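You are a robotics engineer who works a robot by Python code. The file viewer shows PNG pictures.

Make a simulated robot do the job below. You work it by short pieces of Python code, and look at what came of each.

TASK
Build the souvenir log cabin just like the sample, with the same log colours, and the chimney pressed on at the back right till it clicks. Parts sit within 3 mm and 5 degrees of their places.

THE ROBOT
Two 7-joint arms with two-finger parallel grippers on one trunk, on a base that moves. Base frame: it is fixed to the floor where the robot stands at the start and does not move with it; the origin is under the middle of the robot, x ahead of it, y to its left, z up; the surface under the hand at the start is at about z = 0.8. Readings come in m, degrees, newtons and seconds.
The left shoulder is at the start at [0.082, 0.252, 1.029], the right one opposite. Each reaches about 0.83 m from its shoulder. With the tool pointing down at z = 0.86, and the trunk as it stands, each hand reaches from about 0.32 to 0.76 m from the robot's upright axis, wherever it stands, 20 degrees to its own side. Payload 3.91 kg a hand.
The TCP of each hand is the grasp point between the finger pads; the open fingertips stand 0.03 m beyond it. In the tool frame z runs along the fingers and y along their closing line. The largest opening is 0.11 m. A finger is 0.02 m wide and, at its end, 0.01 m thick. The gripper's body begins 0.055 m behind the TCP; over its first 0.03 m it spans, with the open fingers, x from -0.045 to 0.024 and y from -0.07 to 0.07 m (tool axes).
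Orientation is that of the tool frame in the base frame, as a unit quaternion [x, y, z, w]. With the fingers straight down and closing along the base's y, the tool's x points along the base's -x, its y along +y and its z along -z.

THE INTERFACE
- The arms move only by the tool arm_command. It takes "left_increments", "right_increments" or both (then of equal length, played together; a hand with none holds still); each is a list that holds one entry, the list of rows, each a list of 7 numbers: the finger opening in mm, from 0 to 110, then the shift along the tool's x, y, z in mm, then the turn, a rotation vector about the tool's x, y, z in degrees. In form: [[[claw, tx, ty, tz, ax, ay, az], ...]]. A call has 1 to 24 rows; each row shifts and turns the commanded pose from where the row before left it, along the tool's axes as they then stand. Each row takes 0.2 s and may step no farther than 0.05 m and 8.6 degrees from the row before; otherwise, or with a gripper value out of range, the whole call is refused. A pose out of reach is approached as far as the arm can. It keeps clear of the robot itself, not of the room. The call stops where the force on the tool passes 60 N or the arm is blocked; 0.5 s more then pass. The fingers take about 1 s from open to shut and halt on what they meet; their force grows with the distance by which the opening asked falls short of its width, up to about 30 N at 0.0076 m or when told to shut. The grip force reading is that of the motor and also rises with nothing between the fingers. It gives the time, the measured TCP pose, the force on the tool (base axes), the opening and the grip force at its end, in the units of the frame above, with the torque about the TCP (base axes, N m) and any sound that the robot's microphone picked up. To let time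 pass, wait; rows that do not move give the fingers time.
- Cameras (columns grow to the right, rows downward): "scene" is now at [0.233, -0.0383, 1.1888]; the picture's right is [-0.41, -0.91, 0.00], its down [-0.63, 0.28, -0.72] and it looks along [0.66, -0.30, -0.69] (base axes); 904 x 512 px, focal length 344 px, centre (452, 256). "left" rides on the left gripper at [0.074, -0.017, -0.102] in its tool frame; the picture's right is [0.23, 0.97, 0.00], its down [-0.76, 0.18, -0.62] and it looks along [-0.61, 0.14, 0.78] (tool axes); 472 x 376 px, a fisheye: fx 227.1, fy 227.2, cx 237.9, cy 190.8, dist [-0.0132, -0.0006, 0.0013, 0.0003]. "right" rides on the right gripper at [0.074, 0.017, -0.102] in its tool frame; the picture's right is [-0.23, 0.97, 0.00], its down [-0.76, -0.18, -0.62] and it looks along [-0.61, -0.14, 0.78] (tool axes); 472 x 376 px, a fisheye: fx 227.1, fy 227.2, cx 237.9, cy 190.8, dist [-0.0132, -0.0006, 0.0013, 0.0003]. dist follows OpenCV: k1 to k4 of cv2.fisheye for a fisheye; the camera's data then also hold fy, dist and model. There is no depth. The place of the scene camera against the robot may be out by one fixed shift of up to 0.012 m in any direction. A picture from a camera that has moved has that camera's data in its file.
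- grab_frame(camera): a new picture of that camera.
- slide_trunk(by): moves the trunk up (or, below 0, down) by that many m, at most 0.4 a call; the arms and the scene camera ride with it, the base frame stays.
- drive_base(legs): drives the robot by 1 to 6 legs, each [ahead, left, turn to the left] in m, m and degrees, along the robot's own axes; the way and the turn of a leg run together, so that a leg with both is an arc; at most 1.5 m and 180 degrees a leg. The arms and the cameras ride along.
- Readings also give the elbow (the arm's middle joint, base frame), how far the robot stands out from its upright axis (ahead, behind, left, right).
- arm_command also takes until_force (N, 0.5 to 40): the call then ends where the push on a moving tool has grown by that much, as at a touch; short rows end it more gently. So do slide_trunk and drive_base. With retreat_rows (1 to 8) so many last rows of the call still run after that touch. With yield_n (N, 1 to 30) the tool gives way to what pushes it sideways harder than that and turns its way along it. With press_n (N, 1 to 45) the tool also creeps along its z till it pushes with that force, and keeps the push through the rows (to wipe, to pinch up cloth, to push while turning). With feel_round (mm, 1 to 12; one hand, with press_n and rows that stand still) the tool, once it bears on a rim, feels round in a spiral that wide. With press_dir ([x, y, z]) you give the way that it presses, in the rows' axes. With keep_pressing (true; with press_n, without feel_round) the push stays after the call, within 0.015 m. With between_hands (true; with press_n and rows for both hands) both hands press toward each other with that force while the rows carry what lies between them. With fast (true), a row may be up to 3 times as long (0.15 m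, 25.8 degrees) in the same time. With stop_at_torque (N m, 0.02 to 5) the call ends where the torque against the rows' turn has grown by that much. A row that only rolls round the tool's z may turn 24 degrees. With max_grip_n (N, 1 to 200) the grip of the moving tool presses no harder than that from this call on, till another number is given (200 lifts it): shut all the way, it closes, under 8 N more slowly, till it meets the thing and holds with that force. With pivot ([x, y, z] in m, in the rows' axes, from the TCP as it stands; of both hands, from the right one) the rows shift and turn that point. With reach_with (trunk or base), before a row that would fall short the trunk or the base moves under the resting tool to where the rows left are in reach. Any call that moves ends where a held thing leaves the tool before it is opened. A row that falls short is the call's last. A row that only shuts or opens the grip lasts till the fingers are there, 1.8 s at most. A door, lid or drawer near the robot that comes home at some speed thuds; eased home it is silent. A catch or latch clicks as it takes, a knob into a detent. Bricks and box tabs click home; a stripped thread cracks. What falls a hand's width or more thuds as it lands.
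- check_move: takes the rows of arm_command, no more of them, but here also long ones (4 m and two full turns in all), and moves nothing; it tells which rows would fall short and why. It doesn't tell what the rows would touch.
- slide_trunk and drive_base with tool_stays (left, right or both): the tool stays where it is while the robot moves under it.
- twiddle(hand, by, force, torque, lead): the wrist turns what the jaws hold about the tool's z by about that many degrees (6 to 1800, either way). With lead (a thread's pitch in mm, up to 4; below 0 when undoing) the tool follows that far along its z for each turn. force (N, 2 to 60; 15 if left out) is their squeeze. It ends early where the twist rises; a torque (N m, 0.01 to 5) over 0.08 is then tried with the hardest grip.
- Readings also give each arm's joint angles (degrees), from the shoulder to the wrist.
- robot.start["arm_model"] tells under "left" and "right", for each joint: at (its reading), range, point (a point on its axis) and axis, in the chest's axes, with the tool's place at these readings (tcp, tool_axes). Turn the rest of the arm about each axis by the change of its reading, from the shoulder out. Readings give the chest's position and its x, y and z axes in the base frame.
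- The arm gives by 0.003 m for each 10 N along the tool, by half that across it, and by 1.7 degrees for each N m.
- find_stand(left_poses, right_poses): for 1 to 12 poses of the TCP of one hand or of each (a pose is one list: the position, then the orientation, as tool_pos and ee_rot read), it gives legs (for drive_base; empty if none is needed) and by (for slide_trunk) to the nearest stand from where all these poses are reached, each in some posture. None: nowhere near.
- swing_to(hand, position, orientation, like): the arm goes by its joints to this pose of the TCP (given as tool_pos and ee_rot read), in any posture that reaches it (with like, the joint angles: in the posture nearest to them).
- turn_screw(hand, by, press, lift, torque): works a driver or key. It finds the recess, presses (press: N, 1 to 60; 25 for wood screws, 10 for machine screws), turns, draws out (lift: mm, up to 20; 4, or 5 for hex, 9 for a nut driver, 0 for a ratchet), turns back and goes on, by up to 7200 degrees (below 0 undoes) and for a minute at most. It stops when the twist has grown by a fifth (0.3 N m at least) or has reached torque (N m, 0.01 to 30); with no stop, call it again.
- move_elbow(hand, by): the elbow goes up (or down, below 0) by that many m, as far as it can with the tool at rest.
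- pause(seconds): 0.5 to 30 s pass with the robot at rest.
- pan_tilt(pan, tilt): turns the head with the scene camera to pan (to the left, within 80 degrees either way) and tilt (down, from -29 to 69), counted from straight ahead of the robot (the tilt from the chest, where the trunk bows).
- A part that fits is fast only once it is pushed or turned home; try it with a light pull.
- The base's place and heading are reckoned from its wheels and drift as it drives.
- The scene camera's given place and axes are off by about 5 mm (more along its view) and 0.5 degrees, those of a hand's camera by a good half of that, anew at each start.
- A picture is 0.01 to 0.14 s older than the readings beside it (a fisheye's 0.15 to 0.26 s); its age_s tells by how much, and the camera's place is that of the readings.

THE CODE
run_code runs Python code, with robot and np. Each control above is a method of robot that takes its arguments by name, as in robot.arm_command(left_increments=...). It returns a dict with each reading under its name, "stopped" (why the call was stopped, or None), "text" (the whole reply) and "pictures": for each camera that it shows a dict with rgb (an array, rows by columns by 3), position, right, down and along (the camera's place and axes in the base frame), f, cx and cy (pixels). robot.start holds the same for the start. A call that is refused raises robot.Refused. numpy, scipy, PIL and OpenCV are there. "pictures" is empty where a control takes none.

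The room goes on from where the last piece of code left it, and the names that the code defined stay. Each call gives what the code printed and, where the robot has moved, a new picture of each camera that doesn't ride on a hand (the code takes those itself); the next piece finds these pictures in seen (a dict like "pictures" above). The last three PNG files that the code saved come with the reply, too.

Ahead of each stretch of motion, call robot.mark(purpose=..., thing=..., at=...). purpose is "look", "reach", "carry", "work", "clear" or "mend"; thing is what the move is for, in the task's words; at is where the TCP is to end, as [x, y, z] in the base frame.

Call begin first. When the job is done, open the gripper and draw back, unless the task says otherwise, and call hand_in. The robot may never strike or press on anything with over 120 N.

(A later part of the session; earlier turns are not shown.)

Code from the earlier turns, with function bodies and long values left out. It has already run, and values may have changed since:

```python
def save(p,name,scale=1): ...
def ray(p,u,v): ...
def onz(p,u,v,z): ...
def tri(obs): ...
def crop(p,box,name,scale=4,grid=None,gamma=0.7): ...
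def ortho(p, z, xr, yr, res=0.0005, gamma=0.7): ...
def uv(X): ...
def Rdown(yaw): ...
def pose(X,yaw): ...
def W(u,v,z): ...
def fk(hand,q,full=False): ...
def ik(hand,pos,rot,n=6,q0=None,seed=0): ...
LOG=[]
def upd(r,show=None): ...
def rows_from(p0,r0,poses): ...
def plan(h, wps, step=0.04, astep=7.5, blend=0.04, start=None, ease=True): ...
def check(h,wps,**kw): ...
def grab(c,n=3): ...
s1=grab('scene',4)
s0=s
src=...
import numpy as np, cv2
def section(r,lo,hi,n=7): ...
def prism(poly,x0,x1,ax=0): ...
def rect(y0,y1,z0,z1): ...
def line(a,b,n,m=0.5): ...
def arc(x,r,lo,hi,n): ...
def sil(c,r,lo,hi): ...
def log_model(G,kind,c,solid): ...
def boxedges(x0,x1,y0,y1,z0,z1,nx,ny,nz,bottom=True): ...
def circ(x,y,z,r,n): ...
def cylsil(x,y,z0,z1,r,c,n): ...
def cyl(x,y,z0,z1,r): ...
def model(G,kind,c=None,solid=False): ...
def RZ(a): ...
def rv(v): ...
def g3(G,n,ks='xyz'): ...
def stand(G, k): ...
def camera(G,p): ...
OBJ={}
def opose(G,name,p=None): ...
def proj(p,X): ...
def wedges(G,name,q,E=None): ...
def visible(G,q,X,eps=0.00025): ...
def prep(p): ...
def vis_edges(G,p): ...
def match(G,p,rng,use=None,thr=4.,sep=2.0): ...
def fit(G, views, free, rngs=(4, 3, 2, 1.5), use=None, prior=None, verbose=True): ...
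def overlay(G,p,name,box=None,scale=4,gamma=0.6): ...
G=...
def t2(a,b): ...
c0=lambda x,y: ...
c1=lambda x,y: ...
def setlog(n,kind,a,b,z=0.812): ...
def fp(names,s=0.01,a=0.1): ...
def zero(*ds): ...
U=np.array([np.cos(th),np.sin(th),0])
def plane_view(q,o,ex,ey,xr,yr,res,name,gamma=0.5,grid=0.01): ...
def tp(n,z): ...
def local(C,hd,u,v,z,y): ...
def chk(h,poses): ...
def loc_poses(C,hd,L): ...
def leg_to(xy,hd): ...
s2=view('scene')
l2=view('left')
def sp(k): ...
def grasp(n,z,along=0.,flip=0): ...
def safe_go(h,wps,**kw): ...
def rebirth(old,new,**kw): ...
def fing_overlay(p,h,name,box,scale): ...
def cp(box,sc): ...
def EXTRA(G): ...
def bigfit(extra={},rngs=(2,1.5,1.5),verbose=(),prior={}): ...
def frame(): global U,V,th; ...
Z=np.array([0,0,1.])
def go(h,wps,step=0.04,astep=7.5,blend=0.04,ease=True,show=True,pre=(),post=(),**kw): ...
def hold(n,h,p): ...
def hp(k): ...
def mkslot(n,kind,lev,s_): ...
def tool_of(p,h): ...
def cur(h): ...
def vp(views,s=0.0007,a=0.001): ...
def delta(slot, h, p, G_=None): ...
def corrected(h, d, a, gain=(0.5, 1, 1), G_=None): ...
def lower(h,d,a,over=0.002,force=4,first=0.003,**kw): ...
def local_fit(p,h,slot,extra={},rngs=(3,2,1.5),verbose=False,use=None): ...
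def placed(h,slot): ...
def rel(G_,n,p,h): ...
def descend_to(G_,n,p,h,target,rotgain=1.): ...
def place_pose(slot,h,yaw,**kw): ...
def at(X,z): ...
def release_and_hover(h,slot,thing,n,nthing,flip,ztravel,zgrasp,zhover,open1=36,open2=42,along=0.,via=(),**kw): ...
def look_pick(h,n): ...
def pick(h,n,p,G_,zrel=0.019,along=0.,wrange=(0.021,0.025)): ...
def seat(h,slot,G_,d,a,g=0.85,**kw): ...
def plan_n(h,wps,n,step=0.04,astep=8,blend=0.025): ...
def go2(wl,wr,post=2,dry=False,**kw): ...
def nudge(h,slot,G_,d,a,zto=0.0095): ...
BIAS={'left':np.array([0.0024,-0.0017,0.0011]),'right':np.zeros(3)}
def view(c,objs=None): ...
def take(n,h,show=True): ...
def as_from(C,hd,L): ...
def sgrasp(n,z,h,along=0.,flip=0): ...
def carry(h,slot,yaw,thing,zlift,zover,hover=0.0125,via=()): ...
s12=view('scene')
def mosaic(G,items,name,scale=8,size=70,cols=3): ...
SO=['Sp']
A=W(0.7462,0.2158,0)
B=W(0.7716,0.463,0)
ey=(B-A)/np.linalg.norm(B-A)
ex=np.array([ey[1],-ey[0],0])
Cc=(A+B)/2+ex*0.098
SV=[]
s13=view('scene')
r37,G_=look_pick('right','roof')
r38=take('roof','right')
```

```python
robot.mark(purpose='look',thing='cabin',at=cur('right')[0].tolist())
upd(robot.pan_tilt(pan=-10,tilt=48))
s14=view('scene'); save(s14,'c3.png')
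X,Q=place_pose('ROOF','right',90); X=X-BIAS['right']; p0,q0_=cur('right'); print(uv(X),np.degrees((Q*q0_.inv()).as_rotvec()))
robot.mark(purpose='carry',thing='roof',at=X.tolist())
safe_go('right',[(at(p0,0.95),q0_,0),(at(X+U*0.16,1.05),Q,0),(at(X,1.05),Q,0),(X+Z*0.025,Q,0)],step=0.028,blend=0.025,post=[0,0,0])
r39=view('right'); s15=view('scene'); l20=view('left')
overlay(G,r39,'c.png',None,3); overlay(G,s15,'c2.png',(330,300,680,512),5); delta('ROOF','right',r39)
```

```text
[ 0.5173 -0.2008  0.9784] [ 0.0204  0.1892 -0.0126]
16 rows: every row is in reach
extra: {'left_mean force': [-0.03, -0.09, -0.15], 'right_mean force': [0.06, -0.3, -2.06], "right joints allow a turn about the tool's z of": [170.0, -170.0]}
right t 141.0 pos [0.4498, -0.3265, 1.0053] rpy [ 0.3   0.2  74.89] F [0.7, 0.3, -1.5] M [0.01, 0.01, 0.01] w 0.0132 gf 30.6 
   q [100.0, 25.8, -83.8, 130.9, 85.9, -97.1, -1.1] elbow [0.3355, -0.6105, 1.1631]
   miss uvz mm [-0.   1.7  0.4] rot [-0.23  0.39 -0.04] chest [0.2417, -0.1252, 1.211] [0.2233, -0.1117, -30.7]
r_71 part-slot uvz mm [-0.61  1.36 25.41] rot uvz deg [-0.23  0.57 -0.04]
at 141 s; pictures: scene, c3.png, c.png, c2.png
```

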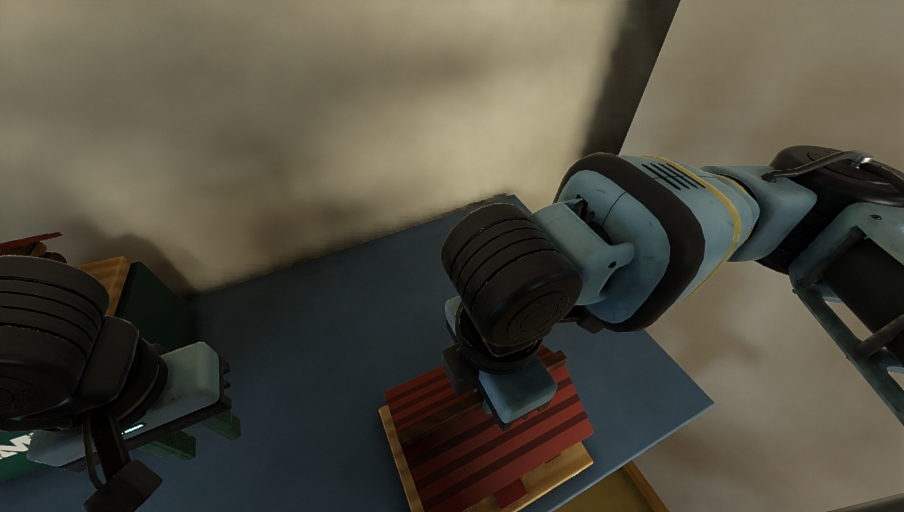

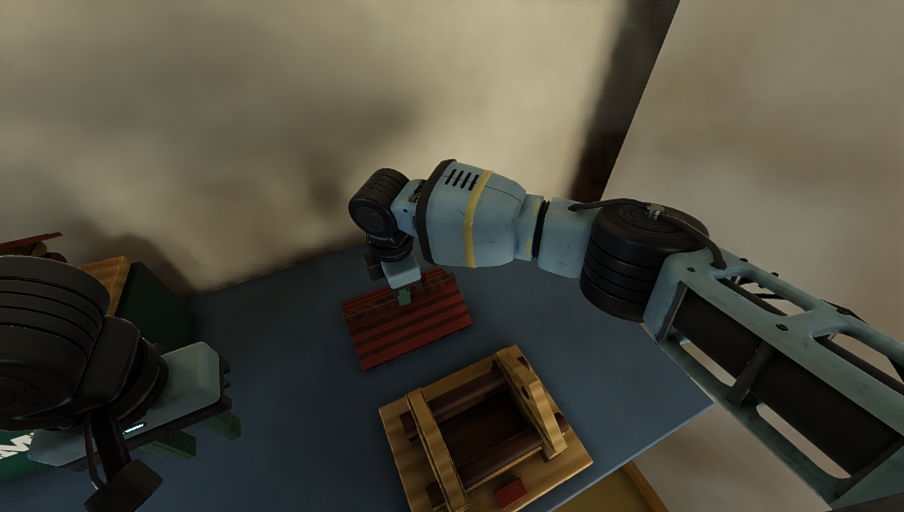

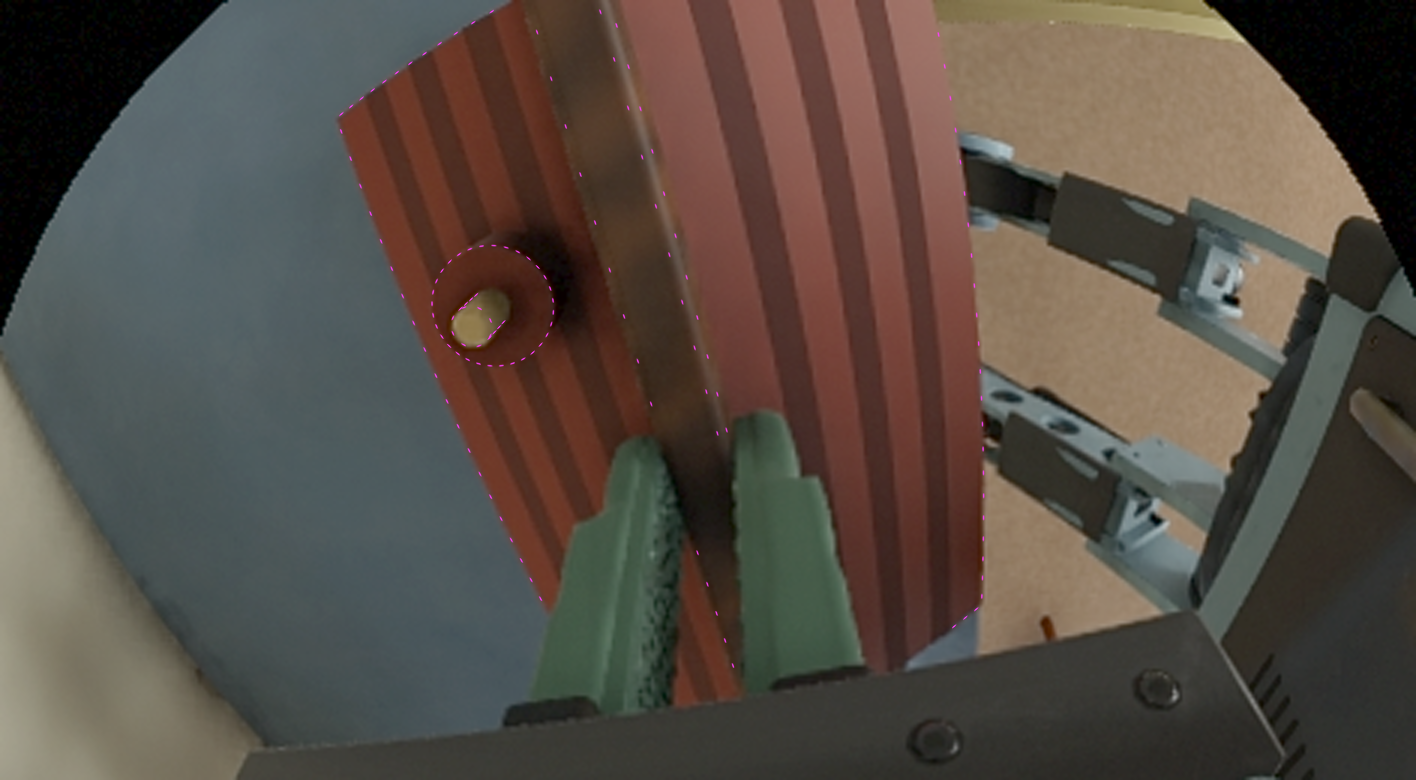

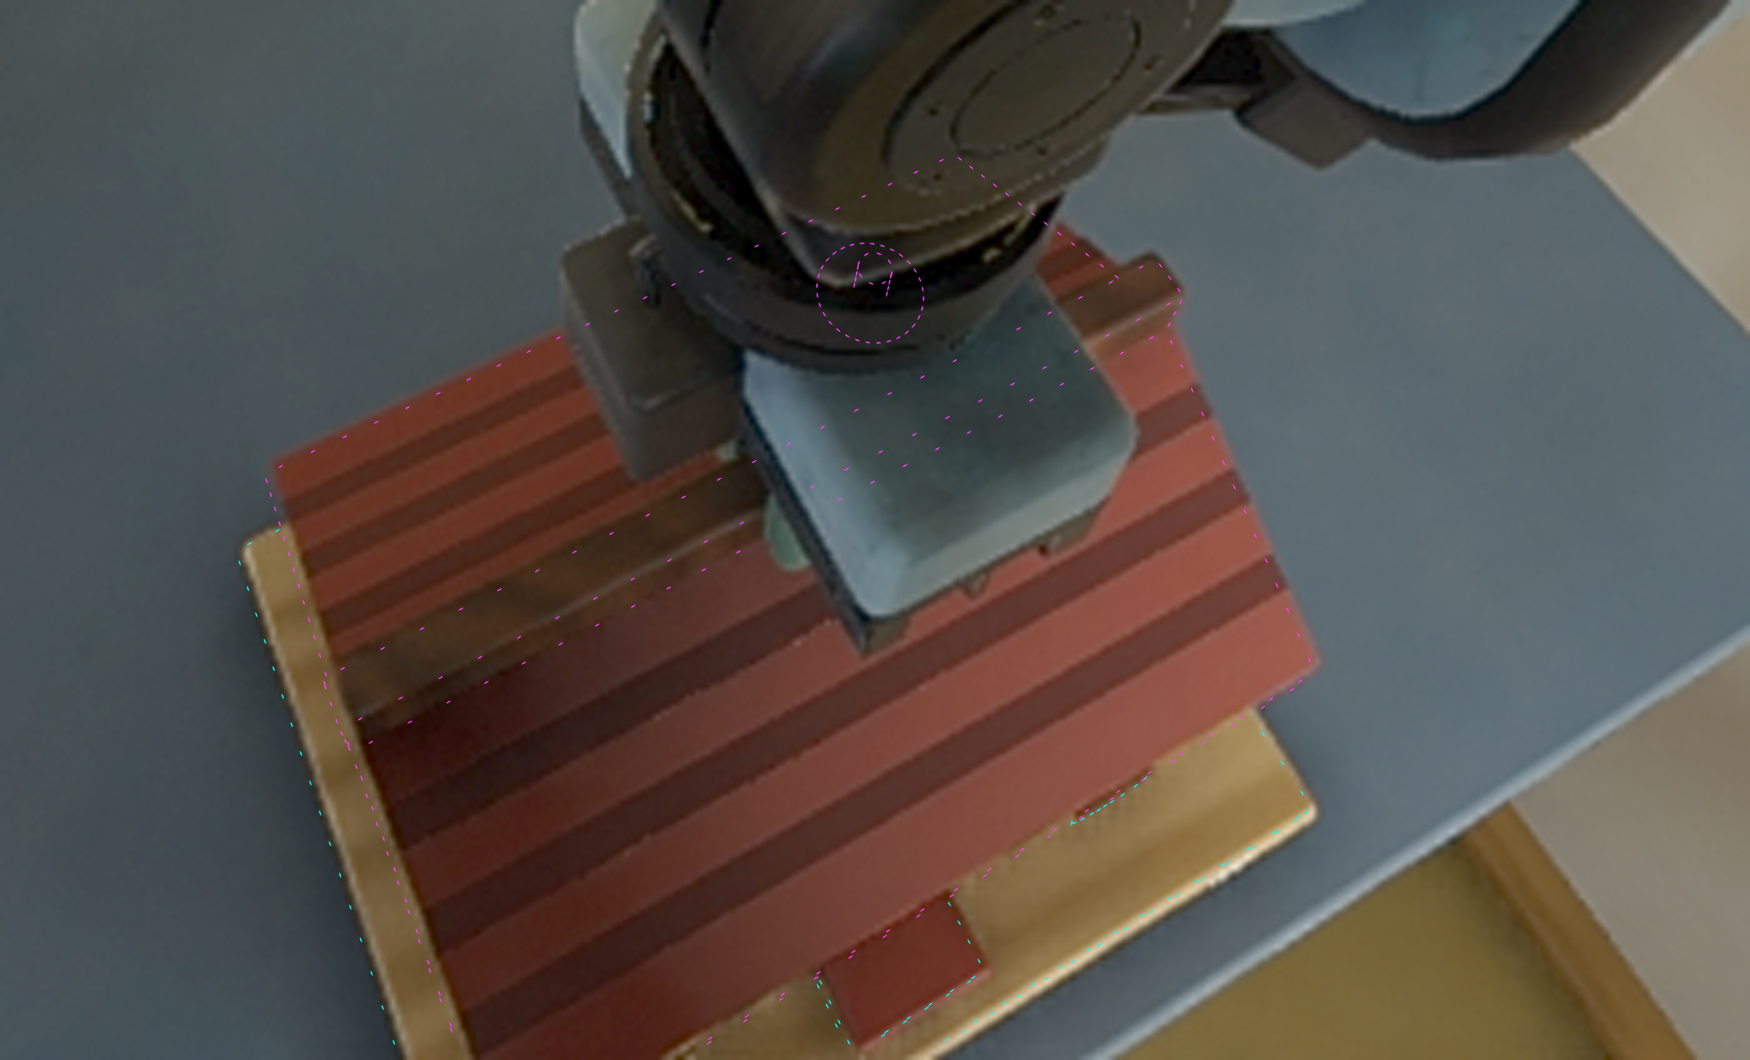

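```python
CAB=['plate','sf','sb','R1','L1','F2','B2','R3','L3','F4','B4','R5','L5']
def reprep(p): p.pop('img',None); p.pop('mask',None)
s14['objs']=CAB+['roof']; s14['block']=[[(345,160),(904,160),(904,512),(800,512),(640,330),(425,262),(425,290),(410,310),(385,300),(360,280)]]; reprep(s14)
fit(G,[s14],vp([s14],0.002,0.002),rngs=(4,3,2,1.5))
Gg=dict(G); fit(Gg,[s14],{n+'.'+q:s_ for n in('R5','L5') for q,s_ in(('x',0.002),('y',0.002),('c',0.02))},rngs=(2,1.5))
overlay(G,s14,'c.png',(360,320,620,512),6)
def roof_fit(p,z0,ref=s14):
    p['objs']=CAB+['ROOF']; reprep(p); G_=dict(G); pr={}
    for q in 'xyzabc': G_[p['id']+'.'+q]=G[ref['id']+'.'+q]
    dp=ref['position']-p['position']; print('cam pose change',dp*1000,np.degrees(np.linalg.norm(ref['along']-p['along'])))
    for q_ in('position','right','down','along'): p[q_]=ref[q_]
    G_['ROOF.z']=z0
    fit(G_,[p],{**vp([p],0.0005,0.001),'ROOF.x':0.004,'ROOF.y':0.004,'ROOF.z':0.001,'ROOF.c':0.01,'ROOF.a':0.005,'ROOF.b':0.003},rngs=(4,3,2,1.5))
    overlay(G_,p,'c2.png',(330,300,680,512),5); return G_
s15['block']=[[(440,290),(620,290),(620,335),(545,338),(540,355),(560,385),(552,410),(500,435),(478,415),(476,395),(455,400),(440,360)]]
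G_=roof_fit(s15,0.0254)
```

```text
med|e| {'s_70': (0.27, 835)}
s_70.x -0.53(0.64); s_70.y 0.50(0.66); s_70.z 0.82(0.40); s_70.a 0.11(0.08); s_70.b -0.04(0.07); s_70.c -0.01(0.04)
med|e| {'s_70': (0.27, 829)}
R5.x -0.17(0.31); R5.y 0.24(0.17); R5.c 0.09(0.25); L5.x 0.64(0.41); L5.y 0.04(0.16); L5.c 0.14(0.19)
cam pose change [-0.3  0.2  0.4] 0.008102846845413063
med|e| {'s_72': (0.24, 245)}
s_72.x -0.37(0.38); s_72.y 0.44(0.38); s_72.z 0.36(0.44); s_72.a 0.12(0.04); s_72.b -0.05(0.04); s_72.c -0.00(0.05); ROOF.x -0.75(0.27); ROOF.y 0.97(0.27); ROOF.z 26.82(0.62); ROOF.c -0.19(0.15); ROOF.a 0.23(0.21); ROOF.b 0.04(0.16)
at 141 s; pictures: c.png, c2.png
```

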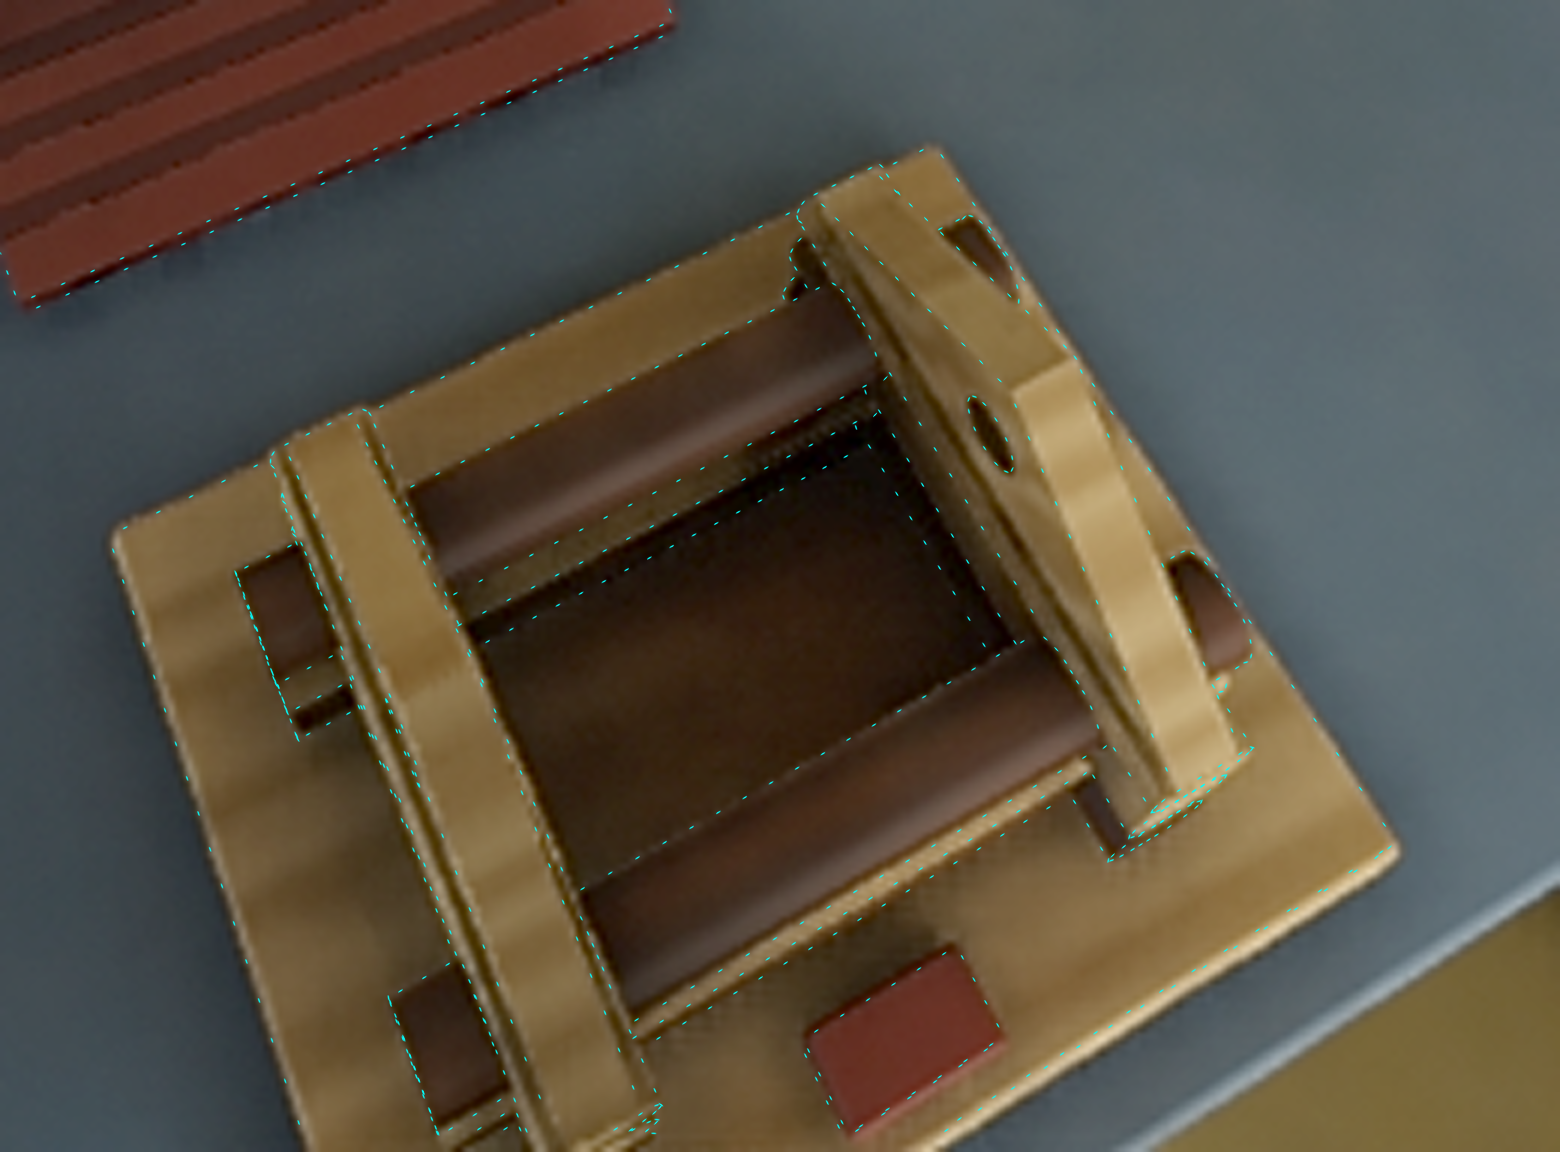

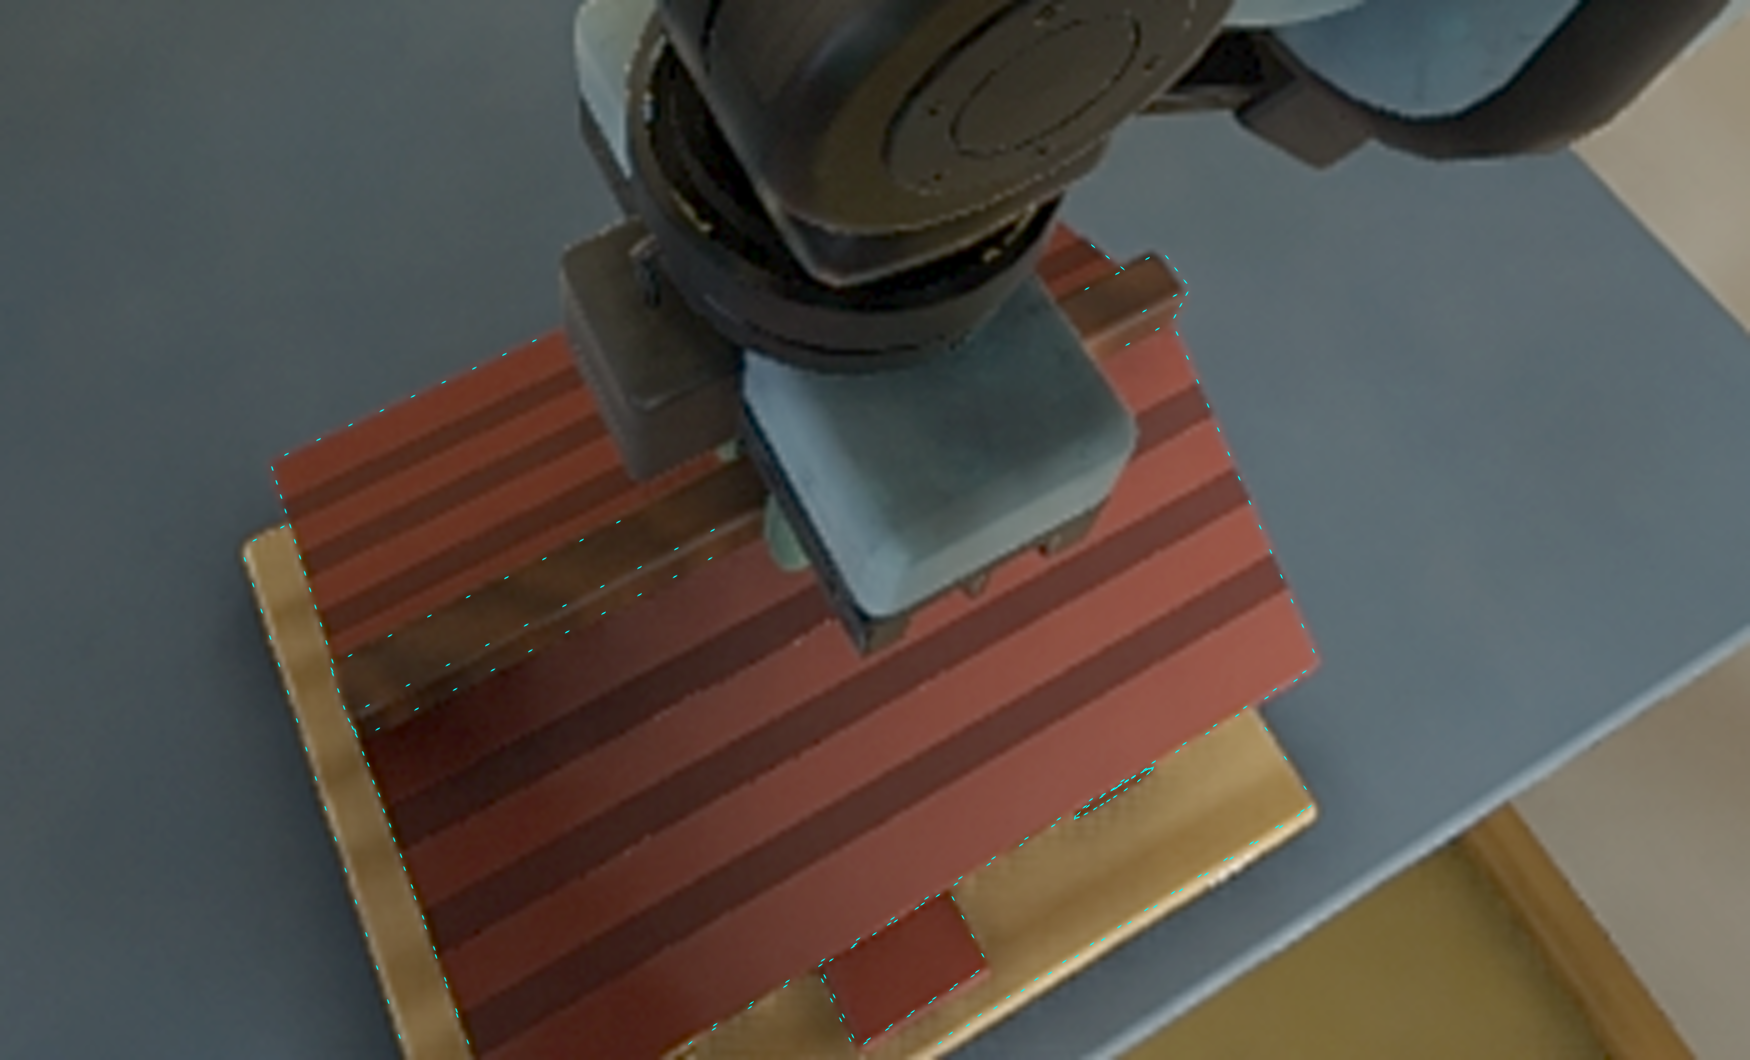

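```python
r=lower('right',np.array([-0.0007,0.001,0.0262]),np.radians([-0.1,0.3,-0.1]),over=0.003,first=0.004)
r40=view('right'); s16=view('scene'); d,a=delta('ROOF','right',r40)
s16['block']=[[(440,290),(620,290),(620,345),(545,345),(540,360),(558,388),(550,412),(500,438),(476,420),(474,400),(455,404),(440,365)]]
G_=roof_fit(s16,d[2]); l21=view('left'); overlay(G,l21,'c.png',(0,0,200,130),7)
```

```text
STOPPED: stopped in row 5 (right hand): the force on the tool changed by as much as was asked; the commanded pose now lies on the row's line, as far along as the tool got
extra: {"right joints allow a turn about the tool's z of": [170.0, -170.0], 'stopped in row 5 (right hand)': "the force on the tool changed by as much as was asked; the commanded pose now lies on the row's line, as far along as the tool got"}
right t 142.6 pos [0.4504, -0.3281, 0.9961] rpy [ 0.41 -0.03 74.89] F [-0.7, 1.1, -1.4] M [0.02, 0.01, -0.01] w 0.0132 gf 29.9 
   q [99.0, 26.1, -84.6, 130.8, 84.4, -96.5, -1.6] elbow [0.3348, -0.6118, 1.1539]
   miss uvz mm [ 0.4 -0.3 22.1] rot [ 0.22  0.2  -0.13] chest [0.2416, -0.1252, 1.2109] [0.2233, -0.1117, -30.7]
r_74 part-slot uvz mm [ 0.14  0.38 18.28] rot uvz deg [ 0.04  0.47 -0.07]
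cam pose change [-0.3  0.1  0.5] 0.009923920117591164
med|e| {'s_75': (0.24, 240)}
s_75.x -0.39(0.38); s_75.y 0.51(0.38); s_75.z 0.66(0.44); s_75.a 0.12(0.04); s_75.b -0.05(0.04); s_75.c -0.00(0.05); ROOF.x 0.02(0.27); ROOF.y 1.18(0.27); ROOF.z 18.39(0.63); ROOF.c -0.29(0.15); ROOF.a 0.15(0.22); ROOF.b -0.02(0.16)
at 143 s; pictures: scene, c2.png, c.png
```

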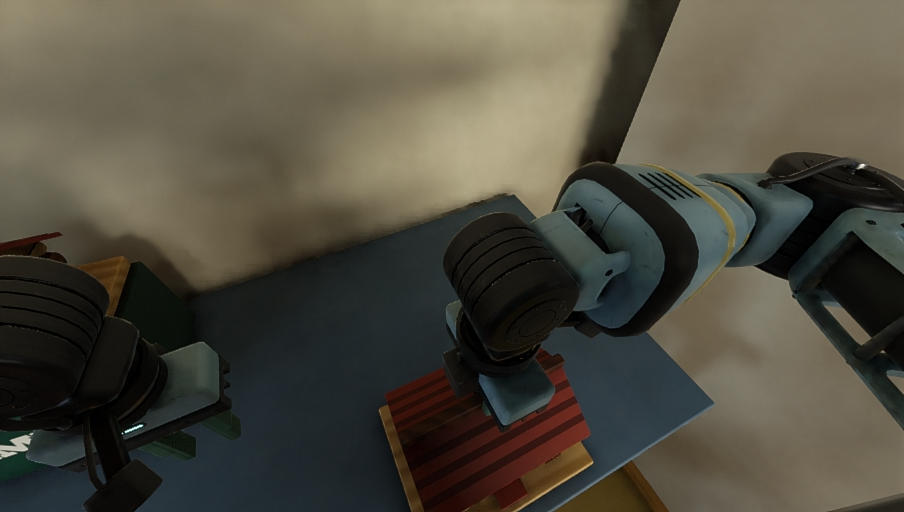

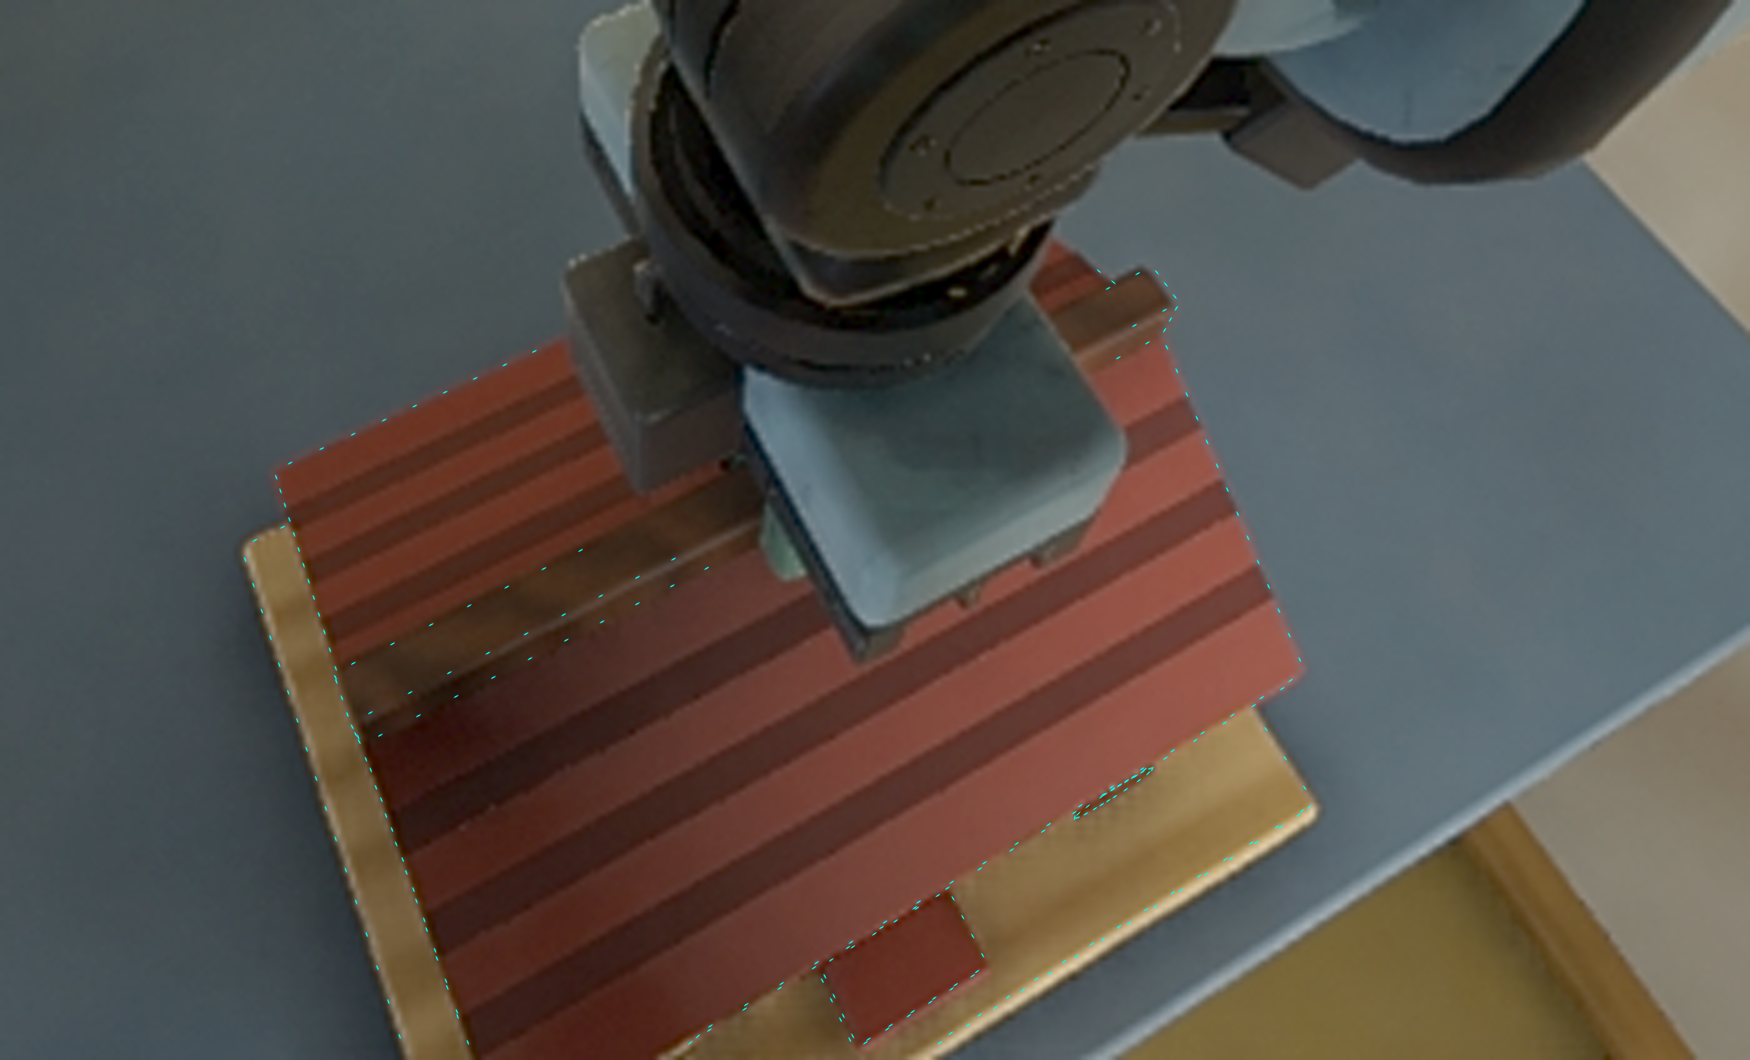

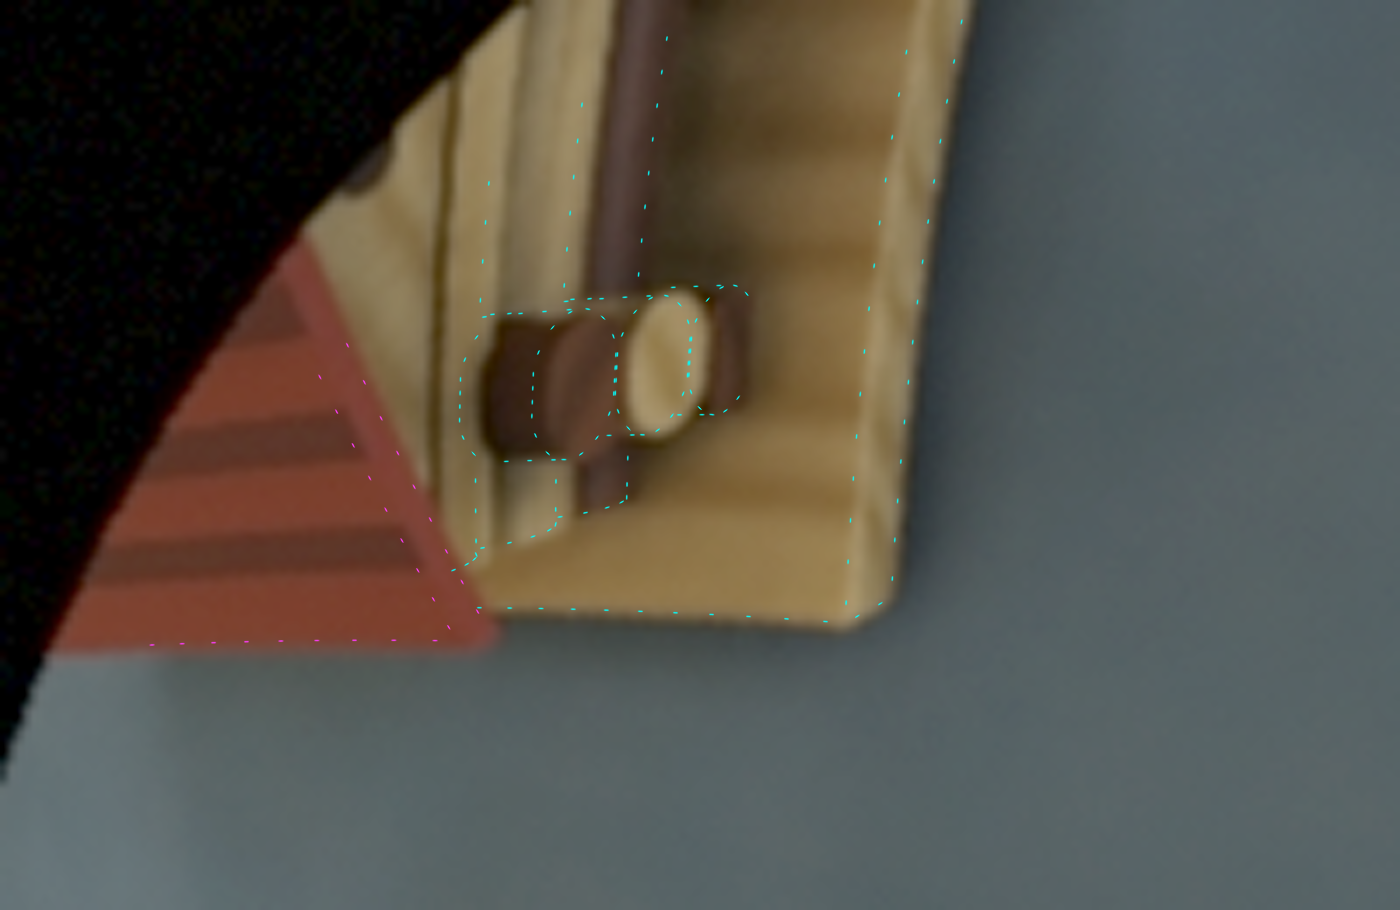

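```python
import inspect
ps=robot.grab_frame(camera='scene')['pictures']['scene']
pr_=robot.grab_frame(camera='right')['pictures']['right']
pl_=robot.grab_frame(camera='left')['pictures']['left']
crop(ps,(330,280,700,512),'a.png',4)
crop(pr_,(0,0,472,376),'b.png',3)
crop(pl_,(0,0,472,376),'c.png',3)
for l in LOG[-4:]: print(l['time_s'],l['right_tool_pos'],l['right_ft_force'],l['right_moment'],l.get('stopped'))
print(LOG[-1]['text'])
print(OBJ['ROOF'],OBJ['CH'],OBJ['chim'])
```

```text
135.9 [0.6987, -0.3704, 0.8883] [-0.6, -0.1, -1.0] [-0.01, -0.06, -0.01] None
137.1 [0.6987, -0.3704, 0.8883] [0.3, -0.1, 0.9] [-0.03, -0.01, -0.03] None
141.0 [0.4498, -0.3265, 1.0053] [0.7, 0.3, -1.5] [0.01, 0.01, 0.01] None
142.6 [0.4504, -0.3281, 0.9961] [-0.7, 1.1, -1.4] [0.02, 0.01, -0.01] stopped in row 5 (right hand): the force on the tool changed by as much as was asked; the commanded pose now lies on the row's line, as far along as the tool got
time_s: 142.6
left_tool_pos: [0.6033, -0.0787, 1.0047]
left_ee_rot: [0.13, 0.992, -0.001, -0.001]
left_ft_force: [0.1, 0.3, -0.4]
left_moment: [-0.03, 0.01, -0.02]
left_gripper_width: 0.0323
left_finger_force: 0.0
left_joint angles: [112.9, 59.6, -96.7, 141.2, -91.1, 86.2, -82.8]
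left_elbow: [0.6935, 0.2167, 1.2148]
right_tool_pos: [0.4504, -0.3281, 0.9961]
right_ee_rot: [-0.608, 0.794, 0.003, -0.002]
right_ft_force: [-0.7, 1.1, -1.4]
right_moment: [0.02, 0.01, -0.01]
right_gripper_width: 0.0132
right_finger_force: 29.9
right_joint angles: [99.0, 26.1, -84.6, 130.8, 84.4, -96.5, -1.6]
right_elbow: [0.3348, -0.6118, 1.1539]
right joints allow a turn about the tool's z of: [170.0, -170.0]
trunk travel left (down, up): [-0.461, 0.053]
robot x, y, heading: [0.2233, -0.1117, -30.7]
stands out: [0.413, 0.28, 0.59, 0.434]
chest position: [0.2416, -0.1252, 1.2109]
chest axes: [[0.8146, -0.4825, -0.322], [0.5096, 0.8604, 0.0], [0.277, -0.1641, 0.9467]]
head pan, tilt: [-9.9, 47.9]
stopped in row 5 (right hand): the force on the tool changed by as much as was asked; the commanded pose now lies on the row's line, as far along as the tool got
{'kind': 'roof', 'par': 'plate', 'at': <function <lambda> at 0x7fbfd2c85f80>} {'kind': 'chim', 'par': 'ROOF', 'at': <function <lambda> at 0x7fbfd2cc6840>} {'kind': 'chim', 'par': 'table'}
at 143 s; pictures: a.png, b.png, c.png
```

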